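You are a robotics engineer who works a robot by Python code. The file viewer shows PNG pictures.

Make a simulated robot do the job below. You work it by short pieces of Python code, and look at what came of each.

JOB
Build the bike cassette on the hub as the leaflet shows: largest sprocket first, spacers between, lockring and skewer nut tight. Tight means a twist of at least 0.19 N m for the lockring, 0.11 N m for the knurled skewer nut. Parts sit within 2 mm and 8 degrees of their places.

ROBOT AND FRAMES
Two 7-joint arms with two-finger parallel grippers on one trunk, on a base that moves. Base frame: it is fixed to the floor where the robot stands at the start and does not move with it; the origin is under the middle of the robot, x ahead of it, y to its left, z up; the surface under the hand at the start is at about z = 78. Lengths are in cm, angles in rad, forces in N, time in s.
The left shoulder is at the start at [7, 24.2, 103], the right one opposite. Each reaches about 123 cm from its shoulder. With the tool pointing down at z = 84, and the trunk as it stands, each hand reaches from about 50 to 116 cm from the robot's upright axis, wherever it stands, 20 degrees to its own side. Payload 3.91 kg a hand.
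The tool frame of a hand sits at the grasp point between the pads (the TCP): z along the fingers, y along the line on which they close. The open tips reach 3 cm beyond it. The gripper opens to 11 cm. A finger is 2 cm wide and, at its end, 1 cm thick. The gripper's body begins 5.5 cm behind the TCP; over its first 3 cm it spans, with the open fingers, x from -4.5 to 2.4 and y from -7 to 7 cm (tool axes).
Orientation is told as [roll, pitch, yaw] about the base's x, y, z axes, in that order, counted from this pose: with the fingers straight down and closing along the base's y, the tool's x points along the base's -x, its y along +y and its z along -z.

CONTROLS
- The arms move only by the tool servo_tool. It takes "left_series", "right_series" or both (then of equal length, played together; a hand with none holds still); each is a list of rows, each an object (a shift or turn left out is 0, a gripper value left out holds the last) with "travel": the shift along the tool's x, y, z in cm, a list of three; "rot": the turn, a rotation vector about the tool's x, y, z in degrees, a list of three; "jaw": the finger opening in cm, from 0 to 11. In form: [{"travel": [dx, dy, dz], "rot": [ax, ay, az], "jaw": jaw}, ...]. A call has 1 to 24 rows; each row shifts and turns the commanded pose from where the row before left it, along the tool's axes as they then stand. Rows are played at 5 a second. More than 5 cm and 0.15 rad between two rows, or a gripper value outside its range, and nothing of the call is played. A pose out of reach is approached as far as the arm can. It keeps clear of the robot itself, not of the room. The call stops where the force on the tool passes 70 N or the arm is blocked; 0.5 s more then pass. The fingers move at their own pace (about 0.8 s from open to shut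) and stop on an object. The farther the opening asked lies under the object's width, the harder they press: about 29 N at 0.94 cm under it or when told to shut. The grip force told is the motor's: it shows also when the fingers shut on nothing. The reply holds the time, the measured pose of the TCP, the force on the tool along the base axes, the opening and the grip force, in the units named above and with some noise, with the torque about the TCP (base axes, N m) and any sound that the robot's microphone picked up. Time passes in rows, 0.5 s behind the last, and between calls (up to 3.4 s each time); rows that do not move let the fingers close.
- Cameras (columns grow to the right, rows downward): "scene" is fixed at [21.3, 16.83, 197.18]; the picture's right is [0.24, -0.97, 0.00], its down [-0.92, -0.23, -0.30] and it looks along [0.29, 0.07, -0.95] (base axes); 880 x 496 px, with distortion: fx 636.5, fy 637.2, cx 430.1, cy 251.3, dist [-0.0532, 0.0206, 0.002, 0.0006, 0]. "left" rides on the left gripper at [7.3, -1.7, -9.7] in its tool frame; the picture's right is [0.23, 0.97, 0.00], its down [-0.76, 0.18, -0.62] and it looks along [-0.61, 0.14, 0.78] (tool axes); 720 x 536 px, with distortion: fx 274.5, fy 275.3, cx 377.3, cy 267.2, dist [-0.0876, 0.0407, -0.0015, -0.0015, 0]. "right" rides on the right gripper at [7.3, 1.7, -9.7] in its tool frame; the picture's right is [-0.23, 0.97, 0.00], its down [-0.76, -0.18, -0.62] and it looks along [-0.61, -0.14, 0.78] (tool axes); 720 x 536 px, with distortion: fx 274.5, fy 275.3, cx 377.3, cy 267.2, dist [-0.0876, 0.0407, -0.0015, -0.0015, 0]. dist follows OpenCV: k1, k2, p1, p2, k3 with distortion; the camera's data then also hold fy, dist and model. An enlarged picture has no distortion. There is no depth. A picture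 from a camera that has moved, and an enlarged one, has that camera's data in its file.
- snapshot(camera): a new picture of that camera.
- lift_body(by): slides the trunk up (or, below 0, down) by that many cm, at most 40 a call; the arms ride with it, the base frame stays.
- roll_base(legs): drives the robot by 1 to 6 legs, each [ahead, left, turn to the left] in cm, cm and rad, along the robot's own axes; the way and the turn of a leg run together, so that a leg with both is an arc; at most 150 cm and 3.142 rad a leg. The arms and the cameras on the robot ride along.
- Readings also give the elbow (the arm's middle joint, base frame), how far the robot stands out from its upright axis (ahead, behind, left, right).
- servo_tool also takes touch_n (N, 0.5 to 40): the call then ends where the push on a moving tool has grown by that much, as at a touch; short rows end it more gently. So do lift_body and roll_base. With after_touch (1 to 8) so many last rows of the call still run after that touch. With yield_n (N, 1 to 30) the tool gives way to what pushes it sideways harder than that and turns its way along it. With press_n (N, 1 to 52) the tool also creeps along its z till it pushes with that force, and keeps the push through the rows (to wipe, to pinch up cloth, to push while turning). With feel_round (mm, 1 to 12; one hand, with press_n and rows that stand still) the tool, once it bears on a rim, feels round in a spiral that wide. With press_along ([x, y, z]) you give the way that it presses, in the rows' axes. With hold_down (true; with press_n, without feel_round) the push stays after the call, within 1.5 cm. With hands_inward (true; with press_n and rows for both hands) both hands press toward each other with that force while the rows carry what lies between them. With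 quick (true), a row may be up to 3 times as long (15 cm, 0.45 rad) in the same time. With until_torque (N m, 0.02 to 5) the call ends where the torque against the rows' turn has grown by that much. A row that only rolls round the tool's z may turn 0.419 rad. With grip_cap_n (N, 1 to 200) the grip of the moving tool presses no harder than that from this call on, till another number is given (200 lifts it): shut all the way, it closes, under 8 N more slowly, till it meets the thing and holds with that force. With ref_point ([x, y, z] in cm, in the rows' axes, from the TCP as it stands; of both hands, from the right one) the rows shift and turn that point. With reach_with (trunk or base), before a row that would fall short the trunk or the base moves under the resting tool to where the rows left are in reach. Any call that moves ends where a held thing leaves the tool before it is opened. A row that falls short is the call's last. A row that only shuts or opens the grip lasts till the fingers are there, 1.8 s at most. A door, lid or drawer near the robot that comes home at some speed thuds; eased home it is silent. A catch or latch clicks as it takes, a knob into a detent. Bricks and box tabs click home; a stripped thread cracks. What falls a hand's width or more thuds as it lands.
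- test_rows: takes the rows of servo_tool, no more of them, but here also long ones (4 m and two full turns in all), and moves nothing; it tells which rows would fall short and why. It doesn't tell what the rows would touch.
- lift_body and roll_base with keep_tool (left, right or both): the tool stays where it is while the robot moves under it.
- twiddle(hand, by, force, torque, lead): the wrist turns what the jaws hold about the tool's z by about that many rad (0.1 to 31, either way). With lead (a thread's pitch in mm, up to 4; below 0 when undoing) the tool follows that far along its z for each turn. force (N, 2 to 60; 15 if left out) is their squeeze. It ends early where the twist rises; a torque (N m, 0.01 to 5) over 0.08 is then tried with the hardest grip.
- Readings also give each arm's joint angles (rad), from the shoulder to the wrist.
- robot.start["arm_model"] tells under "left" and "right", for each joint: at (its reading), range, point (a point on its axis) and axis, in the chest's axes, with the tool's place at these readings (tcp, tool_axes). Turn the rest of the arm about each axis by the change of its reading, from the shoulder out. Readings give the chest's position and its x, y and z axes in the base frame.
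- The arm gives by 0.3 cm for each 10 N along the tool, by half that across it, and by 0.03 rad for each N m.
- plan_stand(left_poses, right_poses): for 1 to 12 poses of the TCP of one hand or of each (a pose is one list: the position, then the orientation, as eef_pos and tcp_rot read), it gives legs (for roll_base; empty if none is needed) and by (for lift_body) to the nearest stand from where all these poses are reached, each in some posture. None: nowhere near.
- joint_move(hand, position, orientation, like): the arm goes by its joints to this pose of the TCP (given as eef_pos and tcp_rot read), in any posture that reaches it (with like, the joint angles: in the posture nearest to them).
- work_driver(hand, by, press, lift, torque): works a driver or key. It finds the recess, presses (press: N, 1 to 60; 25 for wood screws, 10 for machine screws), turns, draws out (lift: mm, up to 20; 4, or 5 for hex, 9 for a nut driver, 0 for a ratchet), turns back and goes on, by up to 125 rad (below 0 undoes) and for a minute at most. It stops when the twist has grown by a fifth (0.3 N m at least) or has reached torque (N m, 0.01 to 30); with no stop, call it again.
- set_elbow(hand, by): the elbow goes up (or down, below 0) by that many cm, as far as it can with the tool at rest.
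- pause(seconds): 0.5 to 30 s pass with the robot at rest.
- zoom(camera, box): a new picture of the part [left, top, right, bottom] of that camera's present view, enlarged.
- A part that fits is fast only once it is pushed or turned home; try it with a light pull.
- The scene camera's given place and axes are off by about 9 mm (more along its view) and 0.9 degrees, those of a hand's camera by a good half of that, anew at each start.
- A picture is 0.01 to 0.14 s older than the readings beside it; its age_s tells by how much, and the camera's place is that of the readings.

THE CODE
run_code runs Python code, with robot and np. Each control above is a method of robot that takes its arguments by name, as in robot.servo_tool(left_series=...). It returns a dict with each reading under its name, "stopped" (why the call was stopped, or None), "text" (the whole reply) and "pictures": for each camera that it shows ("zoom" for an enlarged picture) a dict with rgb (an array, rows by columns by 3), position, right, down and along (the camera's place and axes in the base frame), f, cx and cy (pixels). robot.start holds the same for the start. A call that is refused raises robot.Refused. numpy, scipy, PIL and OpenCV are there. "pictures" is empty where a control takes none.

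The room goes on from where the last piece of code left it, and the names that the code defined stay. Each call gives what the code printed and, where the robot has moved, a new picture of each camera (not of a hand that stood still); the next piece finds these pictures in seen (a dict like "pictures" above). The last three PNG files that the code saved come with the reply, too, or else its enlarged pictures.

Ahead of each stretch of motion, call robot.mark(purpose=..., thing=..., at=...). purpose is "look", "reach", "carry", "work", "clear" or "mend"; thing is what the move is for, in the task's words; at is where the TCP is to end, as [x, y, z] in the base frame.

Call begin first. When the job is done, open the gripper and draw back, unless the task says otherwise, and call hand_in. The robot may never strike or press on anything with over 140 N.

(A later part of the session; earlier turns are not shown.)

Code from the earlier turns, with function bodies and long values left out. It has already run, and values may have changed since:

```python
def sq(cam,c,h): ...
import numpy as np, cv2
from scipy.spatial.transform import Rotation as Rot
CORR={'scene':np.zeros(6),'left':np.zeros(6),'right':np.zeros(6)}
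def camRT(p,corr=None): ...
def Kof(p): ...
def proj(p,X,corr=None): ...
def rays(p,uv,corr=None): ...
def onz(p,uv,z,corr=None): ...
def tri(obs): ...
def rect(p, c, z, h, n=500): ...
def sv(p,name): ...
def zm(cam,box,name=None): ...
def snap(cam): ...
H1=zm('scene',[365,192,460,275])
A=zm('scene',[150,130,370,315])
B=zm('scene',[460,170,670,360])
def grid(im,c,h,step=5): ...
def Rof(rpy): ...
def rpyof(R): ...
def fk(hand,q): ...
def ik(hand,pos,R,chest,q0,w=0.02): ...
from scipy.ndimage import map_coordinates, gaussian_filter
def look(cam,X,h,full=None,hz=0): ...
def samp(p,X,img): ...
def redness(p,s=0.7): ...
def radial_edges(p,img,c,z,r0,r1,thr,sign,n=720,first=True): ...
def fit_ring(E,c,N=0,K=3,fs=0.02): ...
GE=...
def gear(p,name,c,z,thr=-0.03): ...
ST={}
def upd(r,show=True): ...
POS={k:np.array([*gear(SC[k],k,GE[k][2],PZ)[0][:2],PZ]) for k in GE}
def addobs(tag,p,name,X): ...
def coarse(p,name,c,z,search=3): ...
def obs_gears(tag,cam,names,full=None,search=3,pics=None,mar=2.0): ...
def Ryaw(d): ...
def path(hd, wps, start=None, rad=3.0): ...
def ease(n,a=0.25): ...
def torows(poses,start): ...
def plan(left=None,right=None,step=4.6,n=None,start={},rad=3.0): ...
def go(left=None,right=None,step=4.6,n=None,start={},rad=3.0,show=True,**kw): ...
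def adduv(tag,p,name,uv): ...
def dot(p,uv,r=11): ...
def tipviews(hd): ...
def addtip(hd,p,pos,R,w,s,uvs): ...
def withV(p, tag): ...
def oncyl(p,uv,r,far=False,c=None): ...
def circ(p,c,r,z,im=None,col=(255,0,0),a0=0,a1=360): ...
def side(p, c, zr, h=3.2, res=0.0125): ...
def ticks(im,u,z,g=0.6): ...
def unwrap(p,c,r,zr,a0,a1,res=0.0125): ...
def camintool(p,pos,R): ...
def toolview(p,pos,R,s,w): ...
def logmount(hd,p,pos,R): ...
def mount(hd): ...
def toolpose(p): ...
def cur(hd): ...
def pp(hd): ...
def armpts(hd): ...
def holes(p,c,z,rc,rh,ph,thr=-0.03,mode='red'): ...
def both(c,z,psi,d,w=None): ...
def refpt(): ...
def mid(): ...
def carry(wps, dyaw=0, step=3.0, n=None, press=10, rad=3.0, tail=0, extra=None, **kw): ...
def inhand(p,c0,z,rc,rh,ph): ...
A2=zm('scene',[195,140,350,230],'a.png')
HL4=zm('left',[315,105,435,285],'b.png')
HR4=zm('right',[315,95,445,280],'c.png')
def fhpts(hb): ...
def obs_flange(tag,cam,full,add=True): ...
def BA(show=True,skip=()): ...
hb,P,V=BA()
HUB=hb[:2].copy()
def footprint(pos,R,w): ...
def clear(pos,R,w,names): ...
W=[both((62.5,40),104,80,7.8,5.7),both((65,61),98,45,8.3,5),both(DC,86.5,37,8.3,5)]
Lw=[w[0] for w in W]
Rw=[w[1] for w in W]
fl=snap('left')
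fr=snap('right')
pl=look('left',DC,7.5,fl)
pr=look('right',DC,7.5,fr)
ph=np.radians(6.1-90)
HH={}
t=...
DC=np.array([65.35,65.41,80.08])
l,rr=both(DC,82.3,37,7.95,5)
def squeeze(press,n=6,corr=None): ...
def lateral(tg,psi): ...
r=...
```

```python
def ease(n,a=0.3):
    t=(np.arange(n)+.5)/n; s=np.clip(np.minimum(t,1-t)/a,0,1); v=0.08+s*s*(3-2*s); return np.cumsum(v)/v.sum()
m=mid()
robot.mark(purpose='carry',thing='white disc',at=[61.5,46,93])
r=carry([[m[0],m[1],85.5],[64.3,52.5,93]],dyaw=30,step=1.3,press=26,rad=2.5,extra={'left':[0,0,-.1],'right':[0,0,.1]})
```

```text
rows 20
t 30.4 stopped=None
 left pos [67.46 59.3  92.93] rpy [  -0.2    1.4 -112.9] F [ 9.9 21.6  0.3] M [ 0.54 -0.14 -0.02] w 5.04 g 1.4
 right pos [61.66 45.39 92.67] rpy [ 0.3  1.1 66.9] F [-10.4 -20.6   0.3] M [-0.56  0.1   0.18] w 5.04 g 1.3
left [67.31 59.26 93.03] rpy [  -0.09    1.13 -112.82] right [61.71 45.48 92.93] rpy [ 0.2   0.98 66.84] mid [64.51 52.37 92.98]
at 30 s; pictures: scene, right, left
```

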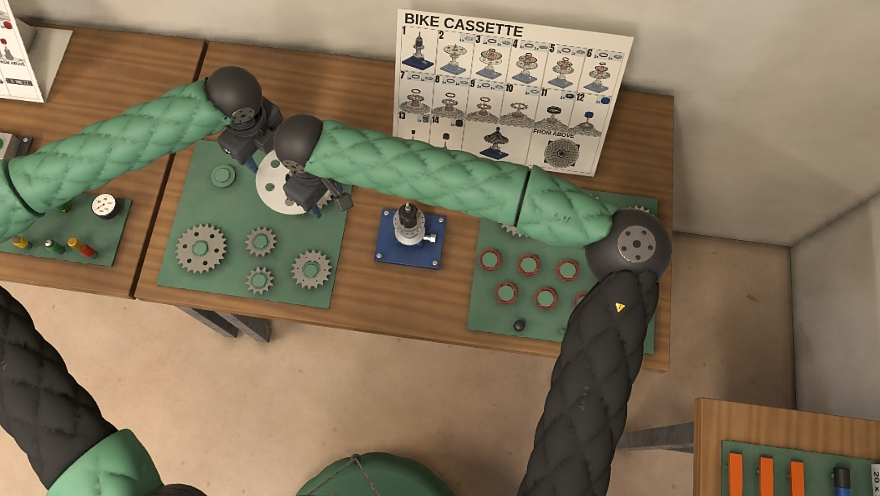

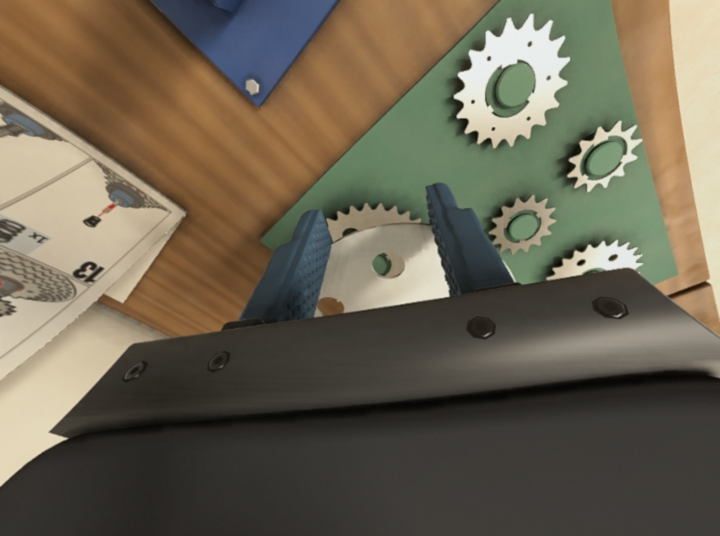

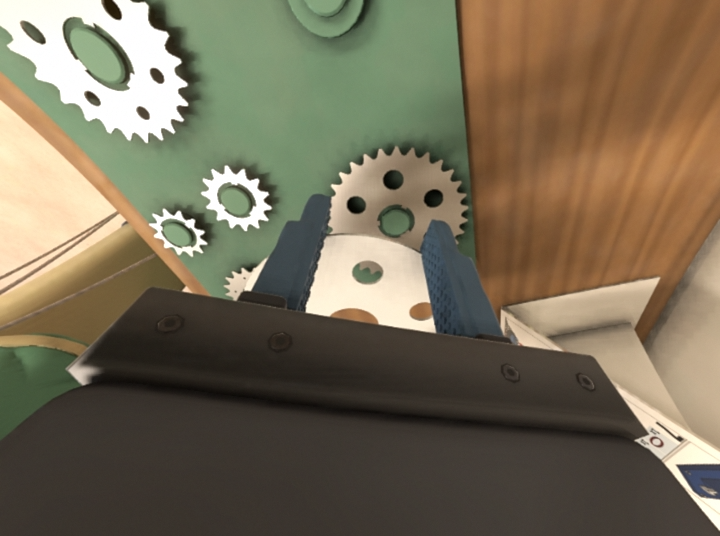

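```python
robot.mark(purpose='carry',thing='white disc',at=[HUB[0],HUB[1]-7.5,101.3])
r=carry([[63.3,45,101.3],[HUB[0],HUB[1],101.3]],dyaw=23,n=24,press=26,rad=3)
fs=snap('scene'); Sx=look('scene',[HUB[0],HUB[1],97],8,fs,hz=3); sv(Sx,'a.png')
```

```text
rows 24
t 35.7 stopped=None
 left pos [ 62.11  34.01 101.04] rpy [ -0.3  -1.9 -90. ] F [ 0.7 20.   0.5] M [-1.24  0.07  0.04] w 5.01 g 0.0
 right pos [ 62.38  25.7  101.05] rpy [ 0.  -2.2 89.9] F [ -1.3 -20.7  -0.2] M [ 1.23 -0.08  0.06] w 5.00 g 0.1
left [ 62.13  33.89 101.08] rpy [ -0.11  -2.05 -89.94] right [ 62.48  25.72 101.22] rpy [ 0.09 -2.35 89.77] mid [ 62.3   29.81 101.15]
at 36 s; pictures: scene, right, left, a.png
```

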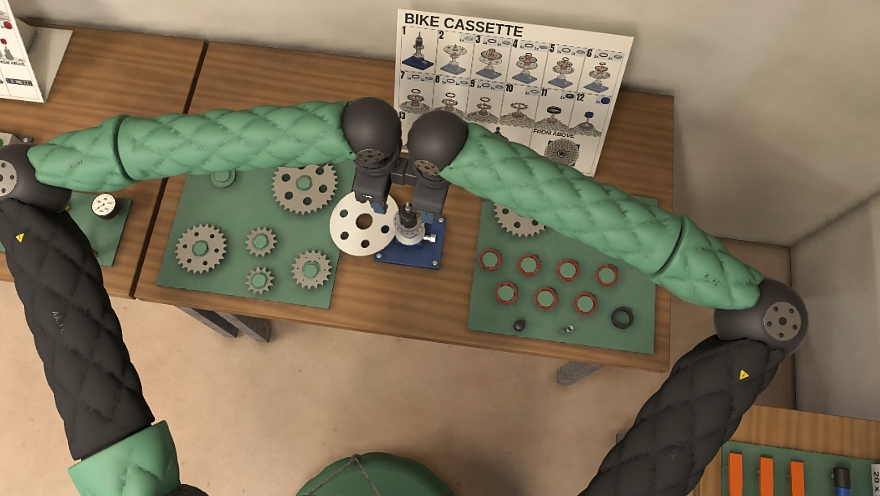

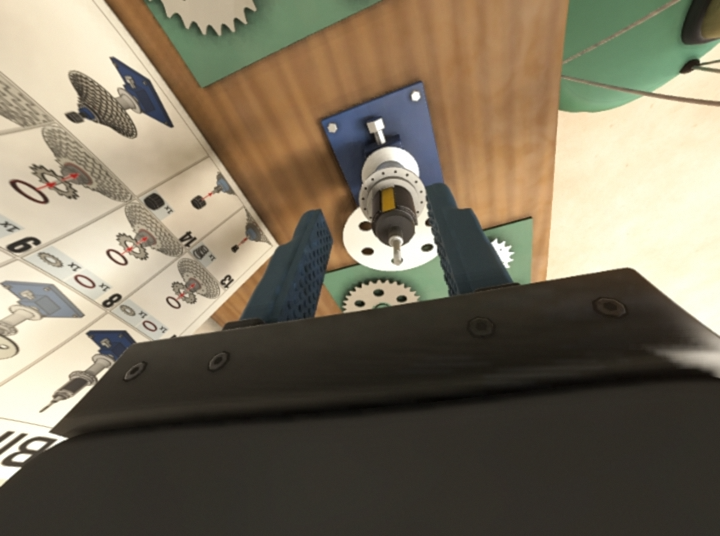

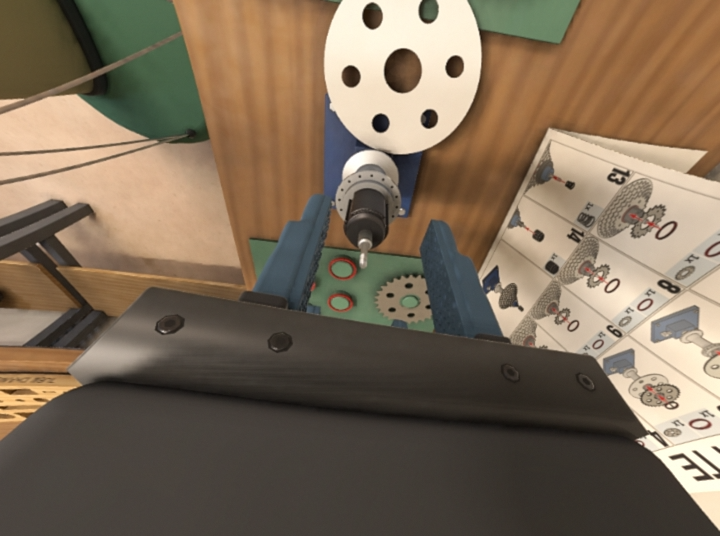

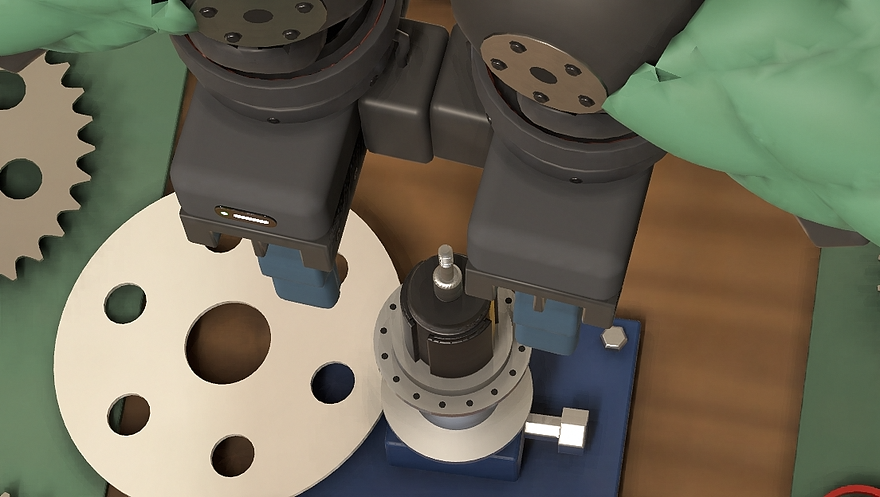

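```python
print(r['text'])
fl=snap('left'); fr=snap('right')
DL=zm('left',[315,0,495,165],'a.png'); DS=zm('scene',[322,182,412,266],'b.png'); DR=zm('right',[335,195,445,280],'c.png')
for p in(DL,DS): print({k:v for k,v in p.items() if k!='rgb'})
```

```text
time: 35.7
left_eef_pos: [62.11, 34.01, 101.04]
left_tcp_rot: [-0.005, -0.033, -1.571]
left_wrist_force: [0.7, 20.0, 0.5]
left_moment: [-1.24, 0.07, 0.04]
left_width: 5.01
left_grip_force: 0.0
left_joint angles: [1.878, 0.698, -1.59, 1.977, 1.859, -1.607, -0.286]
left_elbow: [43.66, 81.18, 116.38]
right_eef_pos: [62.38, 25.7, 101.05]
right_tcp_rot: [0.0, -0.039, 1.569]
right_wrist_force: [-1.3, -20.7, -0.2]
right_moment: [1.23, -0.08, 0.06]
right_width: 5.0
right_grip_force: 0.1
right_joint angles: [1.78, 0.529, -1.473, 1.906, 1.806, -1.66, -0.164]
right_elbow: [49.77, -23.0, 113.52]
left joints allow a turn about the tool's z of: [2.618, -3.665]
right joints allow a turn about the tool's z of: [3.665, -2.793]
trunk travel left (down, up): [-47.5, 46.5]
robot x, y, heading: [-5.15, 25.3, 0.008]
stands out: [73.1, 27.0, 64.1, 56.1]
chest position: [-4.01, 24.98, 102.99]
chest axes: [[0.9999, 0.0035, -0.0102], [-0.0035, 1.0, -0.0007], [0.0102, 0.0007, 0.9999]]
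heard: thud
{'position': array([ 60.44,  41.5 , 110.52]), 'right': array([ 0.974,  0.227, -0.01 ]), 'down': array([ 0.179, -0.74 ,  0.648]), 'along': array([ 0.14 , -0.633, -0.762]), 'f': 845.6, 'cx': 269.0, 'cy': 857.2, 'age_s': 0.034, 'cam': 'left'}
{'position': array([ 21.3 ,  16.83, 197.18]), 'right': array([ 0.242, -0.97 ,  0.   ]), 'down': array([-0.924, -0.23 , -0.304]), 'along': array([ 0.295,  0.073, -0.953]), 'f': 3761.9, 'cx': 813.8, 'cy': 410.5, 'age_s': 0.046, 'cam': 'scene'}
at 36 s; pictures: a.png, b.png, c.png
```

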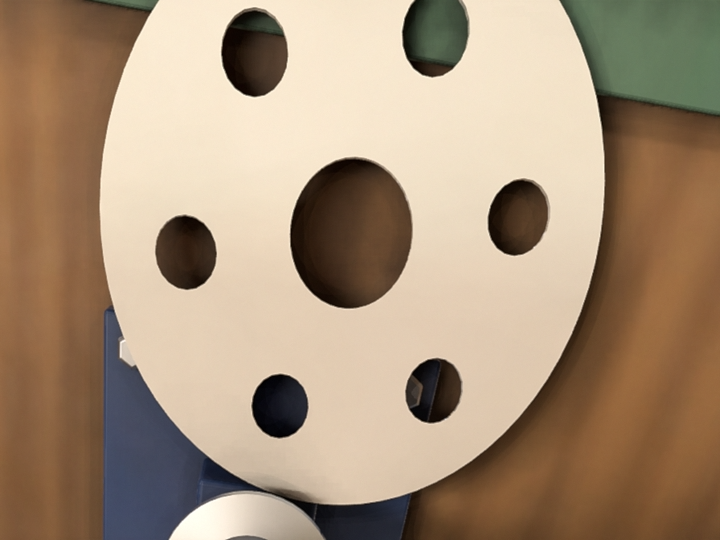

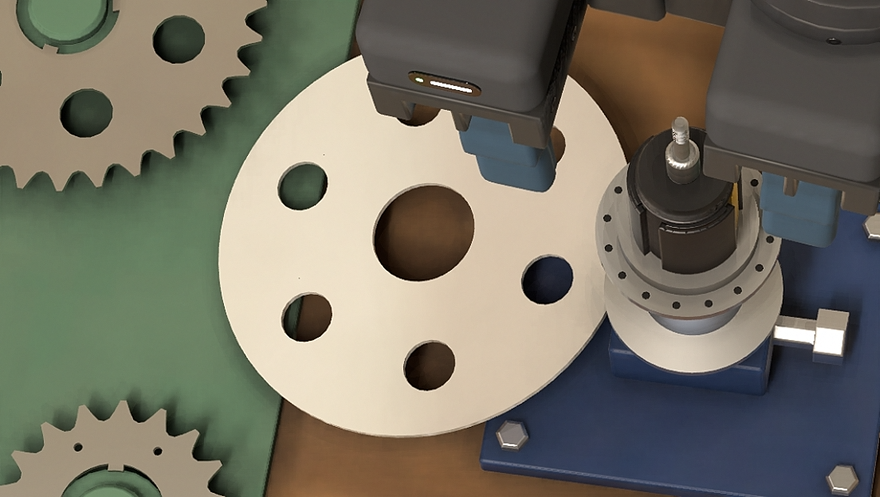

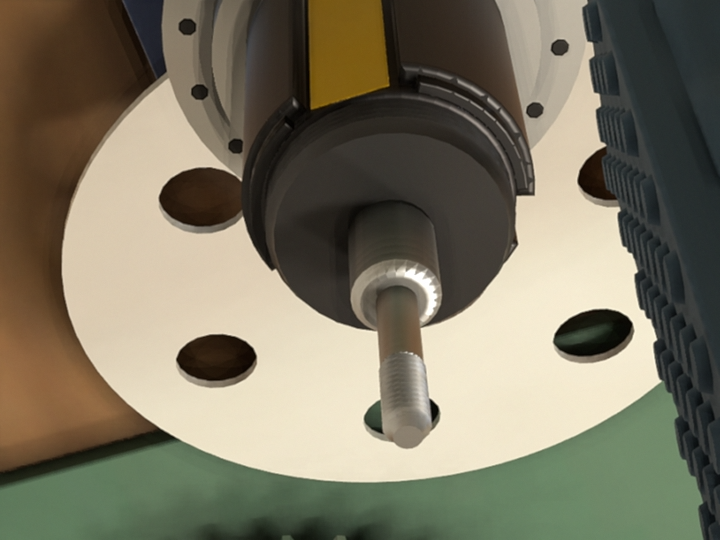

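```python
Hs={'near':[(DS,(429.5,365.5)),(DL,(185.5,252))],'nearhub':[(DS,(548,279.5)),(DL,(279.5,405.5))],'nearmat':[(DS,(307,317)),(DL,(254.5,52)),(DR,(593,333))],
'farmat':[(DS,(302.5,186)),(DL,(435,32)),(DR,(401,416))],'far':[(DL,(518,217)),(DR,(216.5,357))],'farhub':[(DL,(434,390)),(DR,(201,197))],'c':[(DS,(424,232.5)),(DL,(351.5,232))]}
X=[]
for k,v in Hs.items():
    q,e=tri(v); X.append(q); print(k,q,e)
X=np.array(X); c=X[:6].mean(0); n=np.linalg.svd(X-c)[2][2]; n*=np.sign(n[2]); print(c,n,np.degrees(np.arccos(n[2])),np.linalg.norm(X-c,axis=1))
DC=c; DN=n
fs=snap('scene')
for k in('L18','L14','L12','L24','L32'):
    p=look('scene',POS[k],GE[k][1]+.8,fs); x,e,nn=gear(p,k,POS[k],POS[k][2]); print(k,x[:2]-POS[k][:2],np.degrees(x[3]),e,nn)
print('block',tri([(H1,(341,298)),(HL4,(301,155))]),tri([(H1,(499,320)),(HR4,(409,167))]))
```

```text
near [58.302 38.029 80.708] [0.043, 0.043]
nearhub [61.86  34.93  81.473] [0.018, 0.018]
nearmat [59.296 42.611 79.774] [0.064, 0.055, 0.042]
farmat [63.816 44.081 79.616] [0.075, 0.064, 0.062]
far [67.375 40.948 80.342] [0.024, 0.024]
farhub [66.452 36.406 81.261] [0.041, 0.041]
c [62.845 39.54  80.434] [0.014, 0.014]
[62.85  39.501 80.529] [-0.026  0.204  0.979] 11.88539032692364 [4.784 4.771 4.783 4.769 4.754 4.805 0.103]
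L18 [-0.005 -0.011] -9.192965151065383 0.009153628837949457 720
L14 [0.001 0.001] 2.241265810912516 0.007601594964073977 720
L12 [-0.001 -0.003] -4.180374816177145 0.0064860456087592055 720
L24 [0.011 0.01 ] 5.798010282011018 0.008897746160906106 720
L32 [0.01  0.011] 3.5623225890912247 0.01102401980615575 537
block (array([60.038, 32.513, 80.341]), [0.209, 0.209]) (array([60.432, 27.022, 80.849]), [0.174, 0.174])
at 36 s; pictures: 224_zoom.png, 225_zoom.png, 226_zoom.png
```

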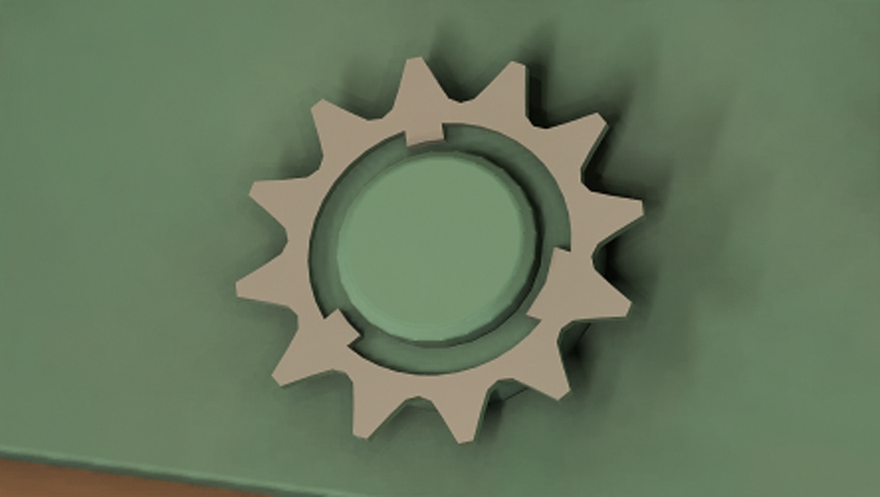

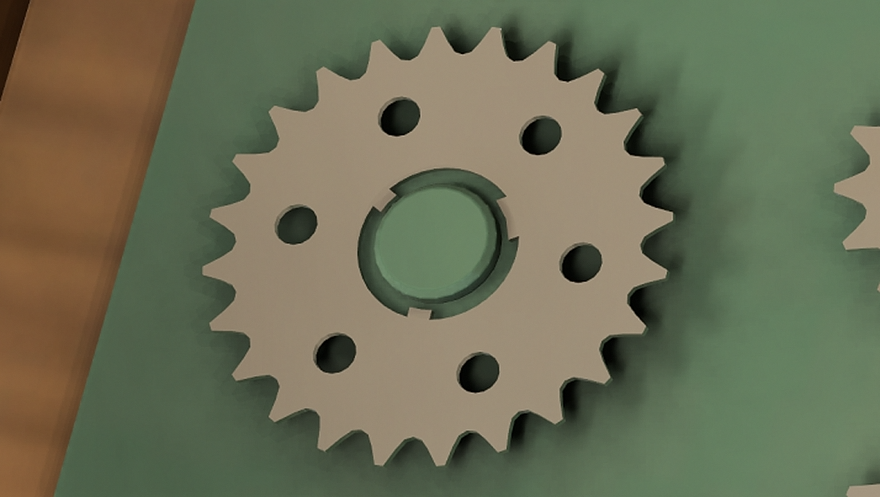

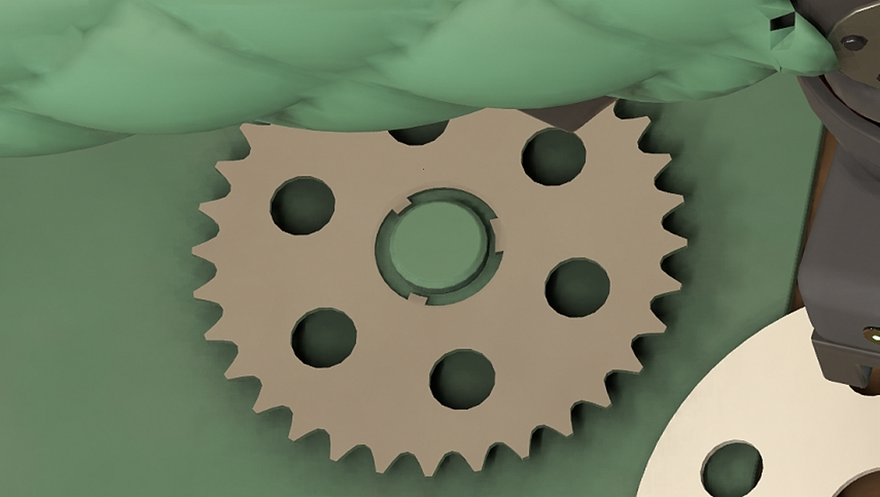

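```python
MC=zm('left',[542,23,582,63],'a.png'); MC2=zm('right',[510,200,550,235],'b.png'); 
MS_=zm('scene',[470,168,510,190],'c.png'); MR=zm('right',[185,65,225,100])
sv(np.hstack([MC['rgb'],MC2['rgb']]),'a.png'); sv(MR,'b.png')
```

```text
at 36 s; pictures: c.png, a.png, b.png
```

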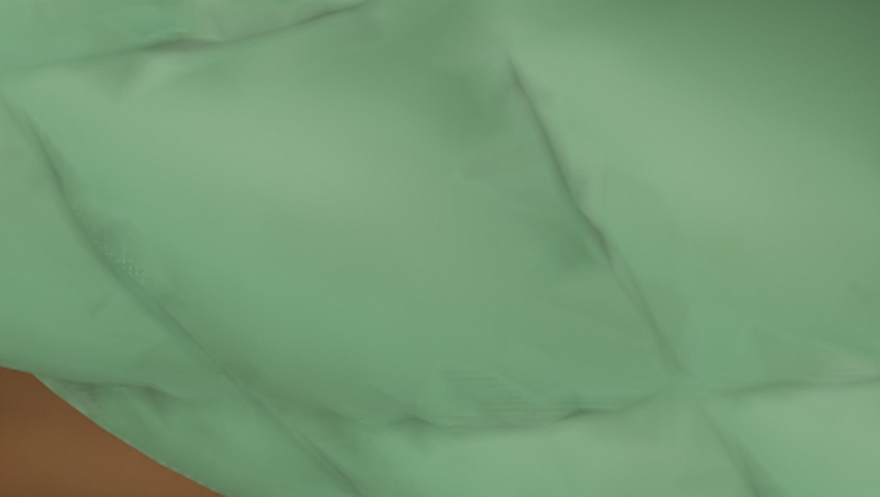

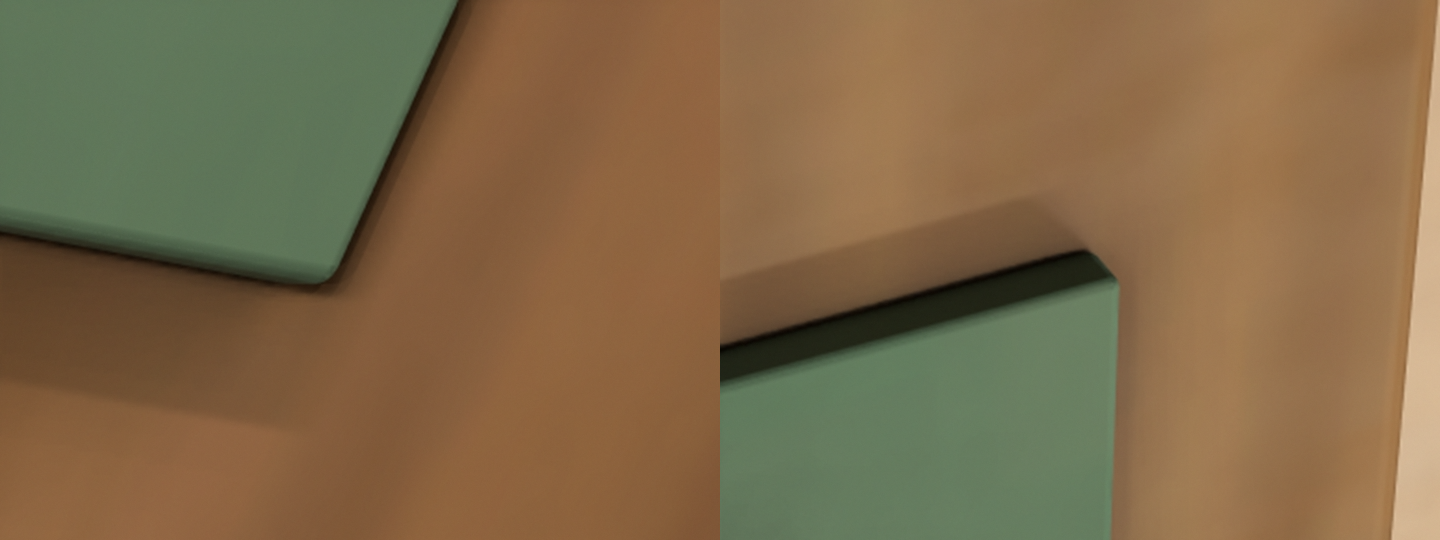

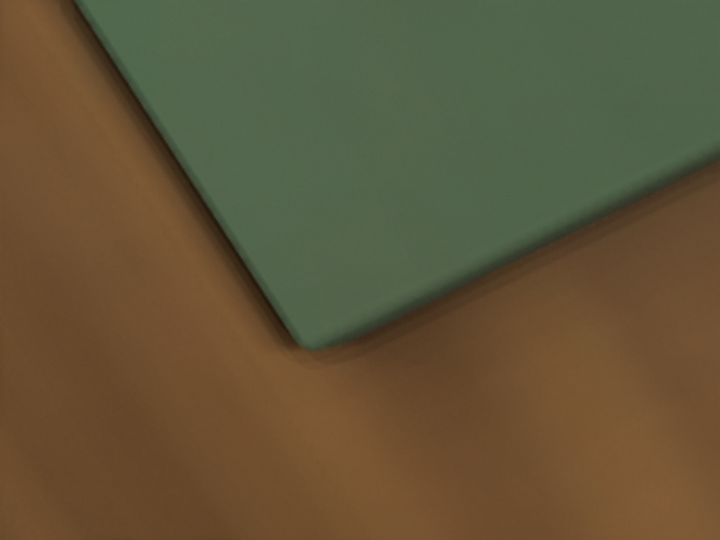

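```python
print('matFR',tri([(A,(704,80)),(MC,(333,268))])); print('matNR',tri([(A,(629,477)),(MC2,(1118-720,282))])); print('RmatFL',tri([(B,(232,20)),(MR,(309,347))]))
q=tri([(A,(629,477)),(MC2,(1118-720,282))])[0]
for z in(78,78.2,78.4): print(z,proj(MC2,[q[0],q[1],z]))
def both3(c,n,psi,d,w,depth):
    # c: plate centre, n: its normal, tips reach `depth` under the mid-plane
    n=np.array(n,float)/np.linalg.norm(n); u=np.array([np.cos(np.radians(psi)),np.sin(np.radians(psi)),0]); u-=n*(u@n); u/=np.linalg.norm(u); out=[]
    for s in(1,-1):
        R=np.array([s*u,np.cross(-n,s*u),-n]).T; out.append((np.array(c)+s*u*d+n*(3-depth),R,w))
    return out
def handpts(pos,R,w):
    g=[]
    for s in(1,-1):
        for z0,z1,t in((1,3,1.1),(-2.5,1,1.6),(-5.5,-2.5,2.0)):
            g+=[[x,s*(w/2+y),z] for x in np.linspace(-1,1,5) for y in np.linspace(0,t,3) for z in np.arange(z0,z1+.01,.25)]
    g+=[[x,y,z] for x in np.linspace(-4.5,2.4,8) for y in np.linspace(-7,7,15) for z in np.arange(-14,-5.4,.5)]
    return np.array(g)@R.T+pos
def dcyl(X,c,r,z0,z1):
    dr=np.hypot(X[:,0]-c[0],X[:,1]-c[1])-r; dz=np.maximum(z0-X[:,2],X[:,2]-z1)
    return float(np.min(np.where((dr<0)&(dz<0),np.maximum(dr,dz),np.hypot(np.maximum(dr,0),np.maximum(dz,0)))))
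def dbox(X,c,yaw,h):
    Y=np.abs((X-c)@Rot.from_euler('z',yaw,degrees=True).as_matrix())-h; return float(np.min(np.linalg.norm(np.maximum(Y,0),axis=1)+np.minimum(Y.max(1),0)))
def clearall(t):
    X=handpts(*t); o={k:dcyl(X,POS[k],GE[k][1]+.05,79.65,79.85) for k in('L32','L18')}
    o['flange']=dcyl(X,HUB,2.95,82.5,89.2); o['spl']=dcyl(X,HUB,1.75,89,97.2); o['block']=dbox(X,np.r_[HUB,80],5.8,np.array([2,2.7,2])); o['base']=dbox(X,np.r_[HUB,78.4],5.8,np.array([5.5,6.5,1])); o['minz']=X[:,2].min()
    return {k:round(float(v),2) for k,v in o.items()}
for psi in(-5,0,7,15):
  for d,w in((5.9,11),(6.5,10)):
    l,rr=both3(DC,DN,psi,d,w,.45); print(psi,d,w,clearall(l),clearall(rr))
```

```text
matFR (array([76.196, 44.822, 79.219]), [0.06, 0.06])
matNR (array([44.789, 41.593, 79.007]), [0.062, 0.062])
RmatFL (array([79.05 , 18.369, 78.064]), [0.087, 0.087])
78 [352.422 218.149]
78.2 [362.135 229.341]
78.4 [371.928 240.627]
-5 5.9 11 {'L32': 1.16, 'L18': 12.01, 'flange': 1.63, 'spl': 2.68, 'block': 3.39, 'base': 2.01, 'minz': 78.97} {'L32': 4.96, 'L18': 1.48, 'flange': 1.77, 'spl': 2.88, 'block': 2.5, 'base': 1.52, 'minz': 78.46}
-5 6.5 10 {'L32': 1.62, 'L18': 12.51, 'flange': 1.81, 'spl': 2.87, 'block': 4.07, 'base': 2.08, 'minz': 79.1} {'L32': 5.74, 'L18': 0.89, 'flange': 2.01, 'spl': 3.14, 'block': 3.22, 'base': 1.42, 'minz': 78.54}
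0 5.9 11 {'L32': 0.87, 'L18': 11.53, 'flange': 1.92, 'spl': 3.0, 'block': 4.0, 'base': 2.03, 'minz': 78.87} {'L32': 5.69, 'L18': 0.97, 'flange': 1.53, 'spl': 2.6, 'block': 1.85, 'base': 1.64, 'minz': 78.56}
0 6.5 10 {'L32': 1.2, 'L18': 12.01, 'flange': 2.19, 'spl': 3.28, 'block': 4.65, 'base': 2.24, 'minz': 78.98} {'L32': 6.47, 'L18': 0.51, 'flange': 1.66, 'spl': 2.75, 'block': 2.57, 'base': 1.54, 'minz': 78.65}
7 5.9 11 {'L32': 0.15, 'L18': 10.86, 'flange': 2.47, 'spl': 3.58, 'block': 4.82, 'base': 2.24, 'minz': 78.73} {'L32': 6.72, 'L18': 0.51, 'flange': 1.03, 'spl': 2.41, 'block': 0.98, 'base': 1.81, 'minz': 78.72}
7 6.5 10 {'L32': 0.63, 'L18': 11.32, 'flange': 2.86, 'spl': 3.98, 'block': 5.45, 'base': 2.55, 'minz': 78.84} {'L32': 7.49, 'L18': 0.33, 'flange': 1.35, 'spl': 2.38, 'block': 1.67, 'base': 1.71, 'minz': 78.82}
15 5.9 11 {'L32': -0.07, 'L18': 10.12, 'flange': 3.25, 'spl': 4.4, 'block': 5.73, 'base': 2.6, 'minz': 78.55} {'L32': 7.88, 'L18': 0.51, 'flange': -0.1, 'spl': 1.62, 'block': 0.02, 'base': 1.94, 'minz': 78.87}
15 6.5 10 {'L32': 0.0, 'L18': 10.54, 'flange': 3.73, 'spl': 4.88, 'block': 6.36, 'base': 2.94, 'minz': 78.64} {'L32': 8.49, 'L18': 0.65, 'flange': 0.65, 'spl': 2.05, 'block': 0.7, 'base': 1.86, 'minz': 78.99}
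at 36 s; pictures: none, as the robot has not moved
```

```python
dh=DN[:2]/np.linalg.norm(DN[:2]); HN=np.r_[dh*np.sin(np.radians(10)),np.cos(np.radians(10))]
GD=both3(DC,HN,7,6.75,9.3,.52); print([clearall(t) for t in GD])
HV=both3(DC+HN*6,HN,7,6.9,9.3,.52)
W=[both((62.3,31.5),103,80,7.2,6),both3([62.7,41.5,98],HN*.5+[0,0,.5],25,7.4,9,0),HV]
Lw=[w[0] for w in W]; Rw=[w[1] for w in W]
# clearance to the hub along the way
for hd,w in(('left',Lw),('right',Rw)):
    f,L,_=path(hd,w); print(hd,[min(clearall(f(u))[k] for k in('flange','spl')) for u in np.linspace(0,L,16)])
t=robot.test_rows(**plan(Lw+[GD[0]],Rw+[GD[1]],step=4.2))['text']; print(t)
```

```text
[{'L32': 1.0, 'L18': 11.65, 'flange': 2.77, 'spl': 3.94, 'block': 5.74, 'base': 2.56, 'minz': 79.02}, {'L32': 7.91, 'L18': 0.41, 'flange': 0.97, 'spl': 2.08, 'block': 2.01, 'base': 1.42, 'minz': 79.01}]
left [2.14, 4.76, 6.93, 7.7, 8.19, 8.66, 9.13, 9.58, 9.97, 10.29, 10.6, 10.73, 10.21, 7.72, 5.66, 4.78]
right [2.27, 3.66, 4.18, 3.5, 2.71, 2.25, 2.09, 1.94, 1.79, 1.72, 2.01, 2.64, 3.04, 3.22, 2.79, 3.0]
every row is in reach
at 36 s; pictures: scene
```

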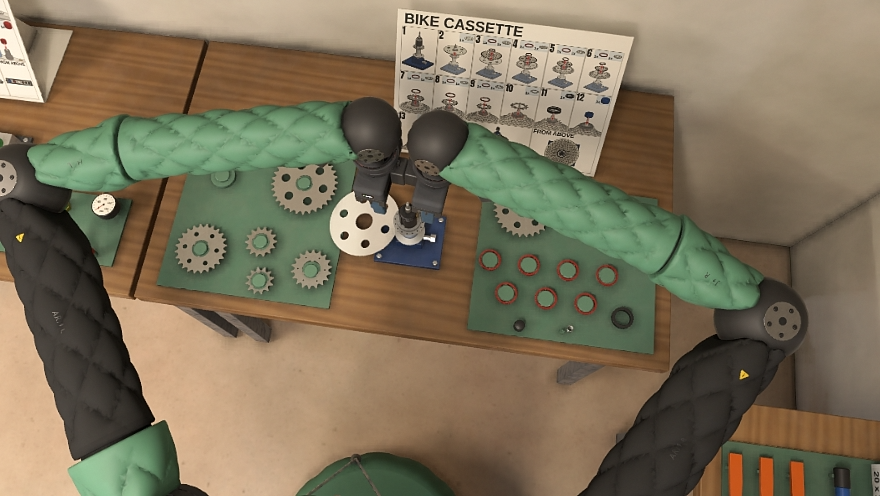

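```python
robot.mark(purpose='mend',thing='white disc',at=HV[1][0].round(1).tolist())
r=go([Lw[0]],[Rw[0]],n=4); print(Lw[0][0],Rw[0][0]); print(pp('left'),pp('right'))
if not r['stopped']:
    r=go(Lw[1:],Rw[1:],step=4.0); print(HV[0][0],np.degrees(rpyof(HV[0][1])),HV[1][0],np.degrees(rpyof(HV[1][1]))); print(pp('left'),pp('right'),ST['left_elbow'],ST['right_elbow'])
```

```text
rows 4
t 37.7 stopped=None
 left pos [ 63.5   38.23 103.1 ] rpy [  -0.6    2.5 -100.3] F [-0.7 -0.5 -0.1] M [-0.01  0.01 -0.01] w 5.95 g 0.1
 right pos [ 61.07  24.98 103.04] rpy [-0.3  2.  80.2] F [-0.7 -1.   0.3] M [ 0.    0.02 -0.02] w 5.99 g 0.0
[ 63.55   38.591 103.   ] [ 61.05   24.409 103.   ]
left [ 63.57  38.3  103.11] rpy [  -0.59    2.39 -100.27] right [ 61.1   25.02 103.02] rpy [-0.48  1.92 80.16]
rows 16
t 41.5 stopped=None
 left pos [69.4  41.65 89.07] rpy [  10.3    0.3 -172.8] F [ 0.2 -0.5  0.6] M [ 0.01  0.   -0.03] w 9.30 g 0.0
 right pos [55.47 39.82 88.64] rpy [-10.3   0.2   7. ] F [0.7 0.2 0.6] M [-0.01  0.02 -0.03] w 9.23 g 0.1
[69.511 41.803 88.886] [  10.       0.052 -172.991] [55.815 40.119 88.874] [-10.     -0.052   7.009]
left [69.43 41.53 89.12] rpy [  10.19    0.06 -172.75] right [55.57 39.85 88.68] rpy [-10.29   0.07   6.97] [40.66, 86.6, 105.5] [53.68, -6.26, 117.09]
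at 42 s; pictures: scene, right, left
```

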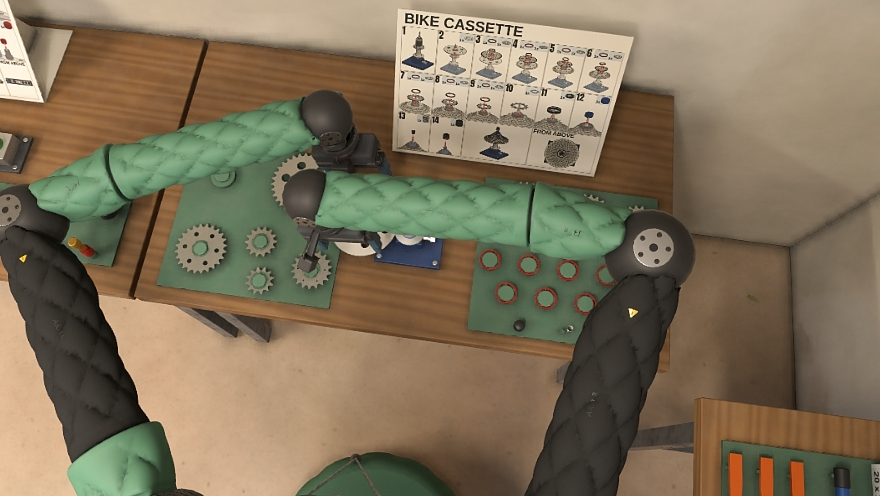

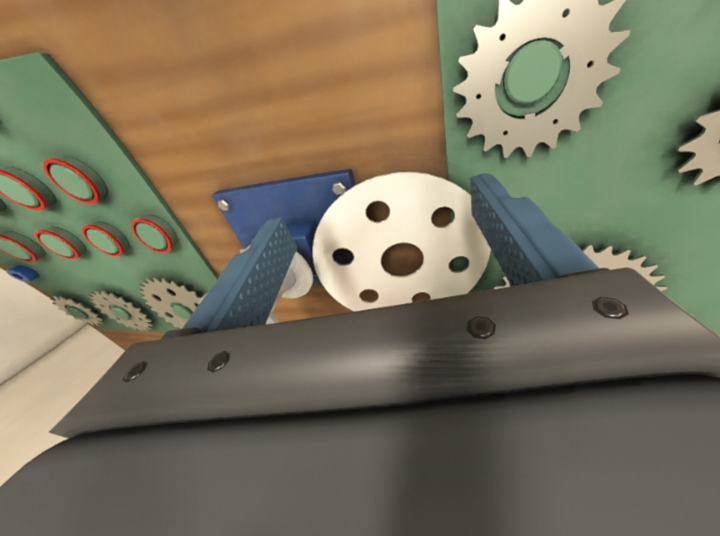

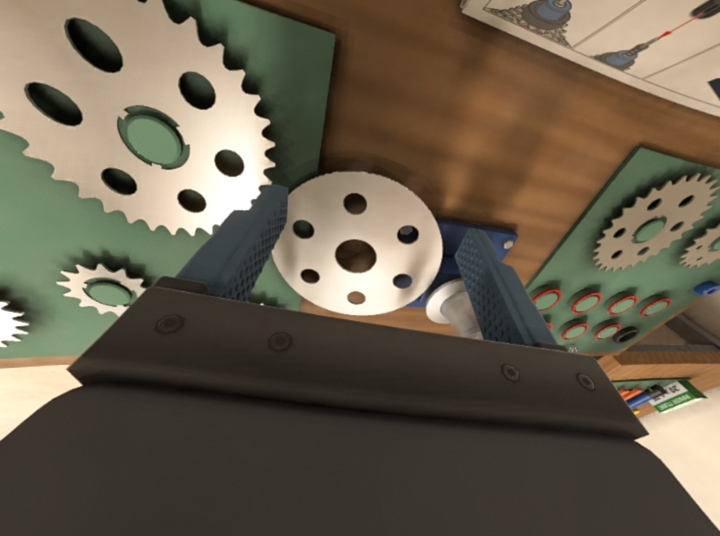

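```python
fl=snap('left'); fr=snap('right')
def plane_frame(n,yaw):
    n=np.array(n,float)/np.linalg.norm(n); u=np.array([np.cos(yaw),np.sin(yaw),0]); u-=n*(u@n); u/=np.linalg.norm(u); return np.array([u,np.cross(n,u),n]).T
def inframe(p,c,F):
    # the same picture, with the world moved so that frame (c,F) is the origin
    R,t=camRT(p); q=dict(p); q['cam']='none'; R2=F.T@R; q['position']=F.T@(t-c); q['right'],q['down'],q['along']=R2.T; return q
CORR['none']=np.zeros(6)
def bright(p,s=.7): return gaussian_filter(p['rgb'][...,2].astype(float),s)
def disc_pts(p,c,F,rc=4.78,rh=.87):
    q=inframe(p,c,F); img=bright(p); out={}
    for k in list(range(6))+['c']:
        o=np.zeros(2) if k=='c' else rc*np.array([np.cos(k*np.pi/3),np.sin(k*np.pi/3)]); r0=1.76 if k=='c' else rh
        a=np.linspace(0,6.28,24); v,ok=samp(q,np.c_[o[0]+(r0+.4)*np.cos(a),o[1]+(r0+.4)*np.sin(a),0*a],img); vi,_=samp(q,np.c_[o[0]+.3*np.cos(a),o[1]+.3*np.sin(a),0*a],img)
        if not ok.all() or v.min()<.7*v.max(): continue
        thr=np.median(vi)*.72+np.median(v)*.28
        try:
            for it in range(2):
                E=radial_edges(q,img,o,0,r0-.45,r0+.4,thr,1,n=90); x,e,n=fit_ring(E,o,fs=.05); o=x[:2]
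        except Exception: continue
        if n>75: out[k]=(proj(q,[o[0],o[1],0]),x[2],e)
    return out
F=plane_frame(DN,np.radians(17.7))
pl=look('left',DC,7.5,fl); pr=look('right',DC,7.5,fr)
a=disc_pts(pl,DC,F); b=disc_pts(pr,DC,F); X=[]
for k in a:
    if k in b:
        q,e=tri([(pl,a[k][0]),(pr,b[k][0])]); X.append(q); print(k,q,e,F.T@(q-DC),a[k][1:],b[k][1:])
print('matFR',tri([(A,(704,80)),(fl,(336,35)),(MC,(333,268))]),'matNR',tri([(A,(629,477)),(MC2,(398,282))]))
sv(np.hstack([pl['rgb'],pr['rgb']]),'a.png')
```

```text
2 [59.274 42.632 79.503] [0.062, 0.062] [-2.446  4.194 -0.271] (np.float64(0.8080454018585697), 0.02139940383921113) (np.float64(0.8260164135580603), 0.01787813793713655)
3 [58.275 38.05  80.517] [0.067, 0.067] [-4.796  0.011 -0.188] (np.float64(0.8620916240613656), 0.00288712551640552) (np.float64(0.8342045603120428), 0.015364808018621723)
5 [66.447 36.43  80.987] [0.055, 0.055] [ 2.504 -4.028 -0.273] (np.float64(0.8264617174806477), 0.01224808582810577) (np.float64(0.7924514306361271), 0.026523675474556918)
matFR (array([76.402, 44.871, 78.822]), [0.074, 0.051, 0.067]) matNR (array([44.789, 41.593, 79.007]), [0.062, 0.062])
at 42 s; pictures: a.png
```

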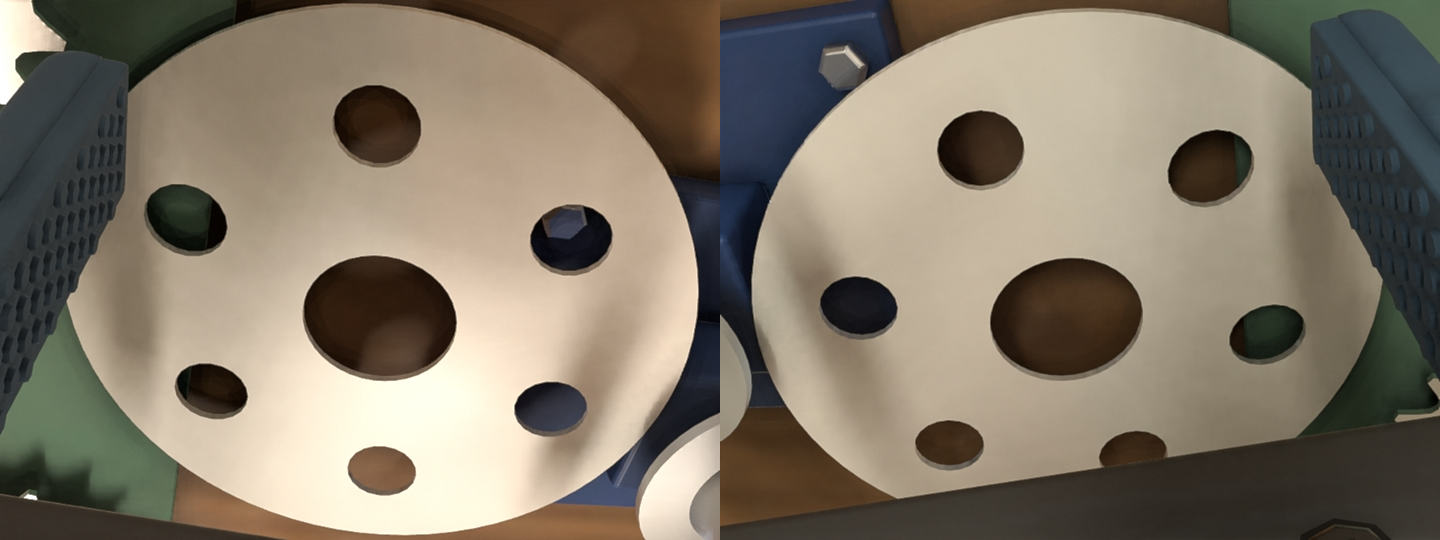

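```python
obs_gears('l6','left',['L32','L14','R28'],fl,search=0,mar=.8)
obs_gears('r6','right',['L18'],fr,search=0,mar=.8)
print({k:POS[k] for k in('L32','L14','R28','L18')})
ims=[]; BP={}
for tg,cam,f,nm in(('r6','right',fr,'bNL'),('r6','right',fr,'bNR'),('l6','left',fl,'bFR')):
    p=look(cam,P[nm],1.0,f); BP[tg,nm]=p; ims.append(rect(p,P[nm],P[nm][2],1.0,400))
for im in ims: cv2.drawMarker(im,(200,200),(255,0,0),0,20,1)
sv(np.hstack(ims),'a.png')
```

```text
l6 L32 [68.181 53.57   6.426] ph 3.48 e 0.027 n 481
l6 L14 [54.189 58.164  2.788] ph 2.25 e 0.011 n 495
l6 R28 [73.119  9.454  5.658] ph 3.84 e 0.035 n 700
r6 L18 [51.094 46.978  3.574] ph -9.23 e 0.009 n 542
{'L32': array([68.165, 53.732, 79.755]), 'L14': array([54.137, 58.328, 79.755]), 'R28': array([73.154,  9.552, 79.755]), 'L18': array([51.099, 46.989, 79.755])}
at 42 s; pictures: a.png
```

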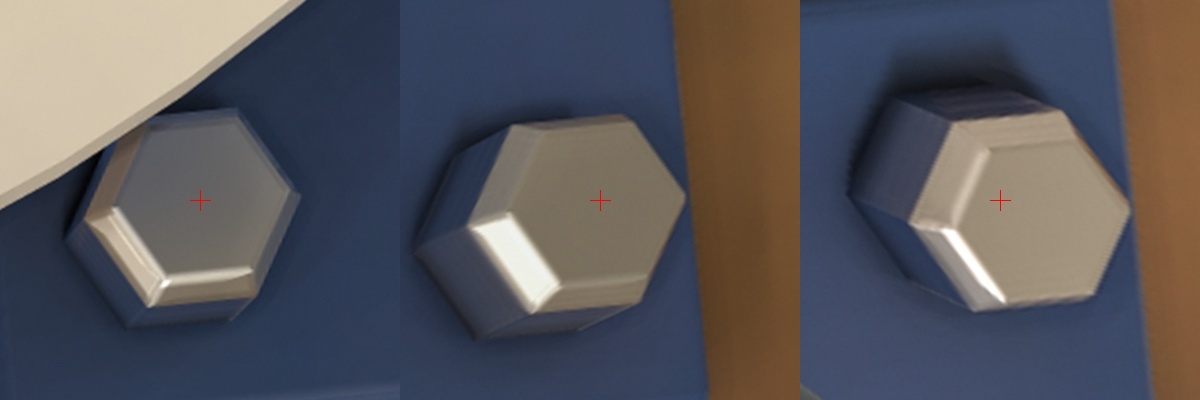

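```python
DC=np.array([62.86,39.58,80.26]); DN=np.array([-0.015,0.216,0.976]); DN/=np.linalg.norm(DN)
HN=np.r_[np.array([-.1,.995])*np.sin(np.radians(10.5)),np.cos(np.radians(10.5))]
GD=both3(DC,HN,6,6.75,9.3,.58); G1=both3(DC+HN*1.6,HN,6,6.75,None,.58)
print([clearall(t) for t in GD])
robot.mark(purpose='mend',thing='white disc',at=GD[1][0].round(1).tolist())
r=go([G1[0]],[G1[1]],step=1.8); print(G1[0][0],G1[1][0],pp('left'),pp('right'))
if not r['stopped']:
    r=go([GD[0][:2]],[GD[1][:2]],n=4,touch_n=4); print(GD[0][0],GD[1][0],pp('left'),pp('right'))
zm('left',[230,160,510,350],'a.png'); zm('right',[230,150,510,340],'b.png');
```

```text
[{'L32': 0.76, 'L18': 11.54, 'flange': 2.77, 'spl': 3.97, 'block': 5.66, 'base': 2.35, 'minz': 78.64}, {'L32': 7.67, 'L18': 0.3, 'flange': 1.08, 'spl': 2.27, 'block': 2.16, 'base': 1.14, 'minz': 78.65}]
rows 4
t 42.9 stopped=None
 left pos [69.46 41.24 84.14] rpy [  10.1    0.2 -173.8] F [-0.6 -0.2  0.2] M [ 0.   -0.01  0.02] w 9.30 g 0.1
 right pos [56.1  39.6  84.33] rpy [-10.4  -0.1   6.1] F [-0.1 -0.1 -1.3] M [ 0.02  0.01 -0.04] w 9.23 g 0.0
[69.5   41.013 84.207] [56.074 39.604 84.218] left [69.49 41.02 84.21] rpy [  10.27    0.21 -173.78] right [56.09 39.66 84.3 ] rpy [-10.46  -0.13   5.94]
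rows 4
t 44.7 stopped=None
 left pos [69.65 40.9  82.61] rpy [  10.7    0.1 -174.4] F [-0.5  1.5  2.5] M [0.14 0.11 0.  ] w 9.31 g 0.0
 right pos [55.92 39.32 82.68] rpy [-10.3  -0.1   6.1] F [ 0.6 -0.6 -0.6] M [0.05 0.02 0.01] w 9.23 g 0.1
[69.529 40.723 82.634] [56.103 39.314 82.645] left [69.54 40.88 82.76] rpy [  10.67   -0.05 -174.31] right [56.02 39.31 82.75] rpy [-10.45  -0.22   6.1 ]
at 45 s; pictures: scene, right, left, a.png, b.png
```

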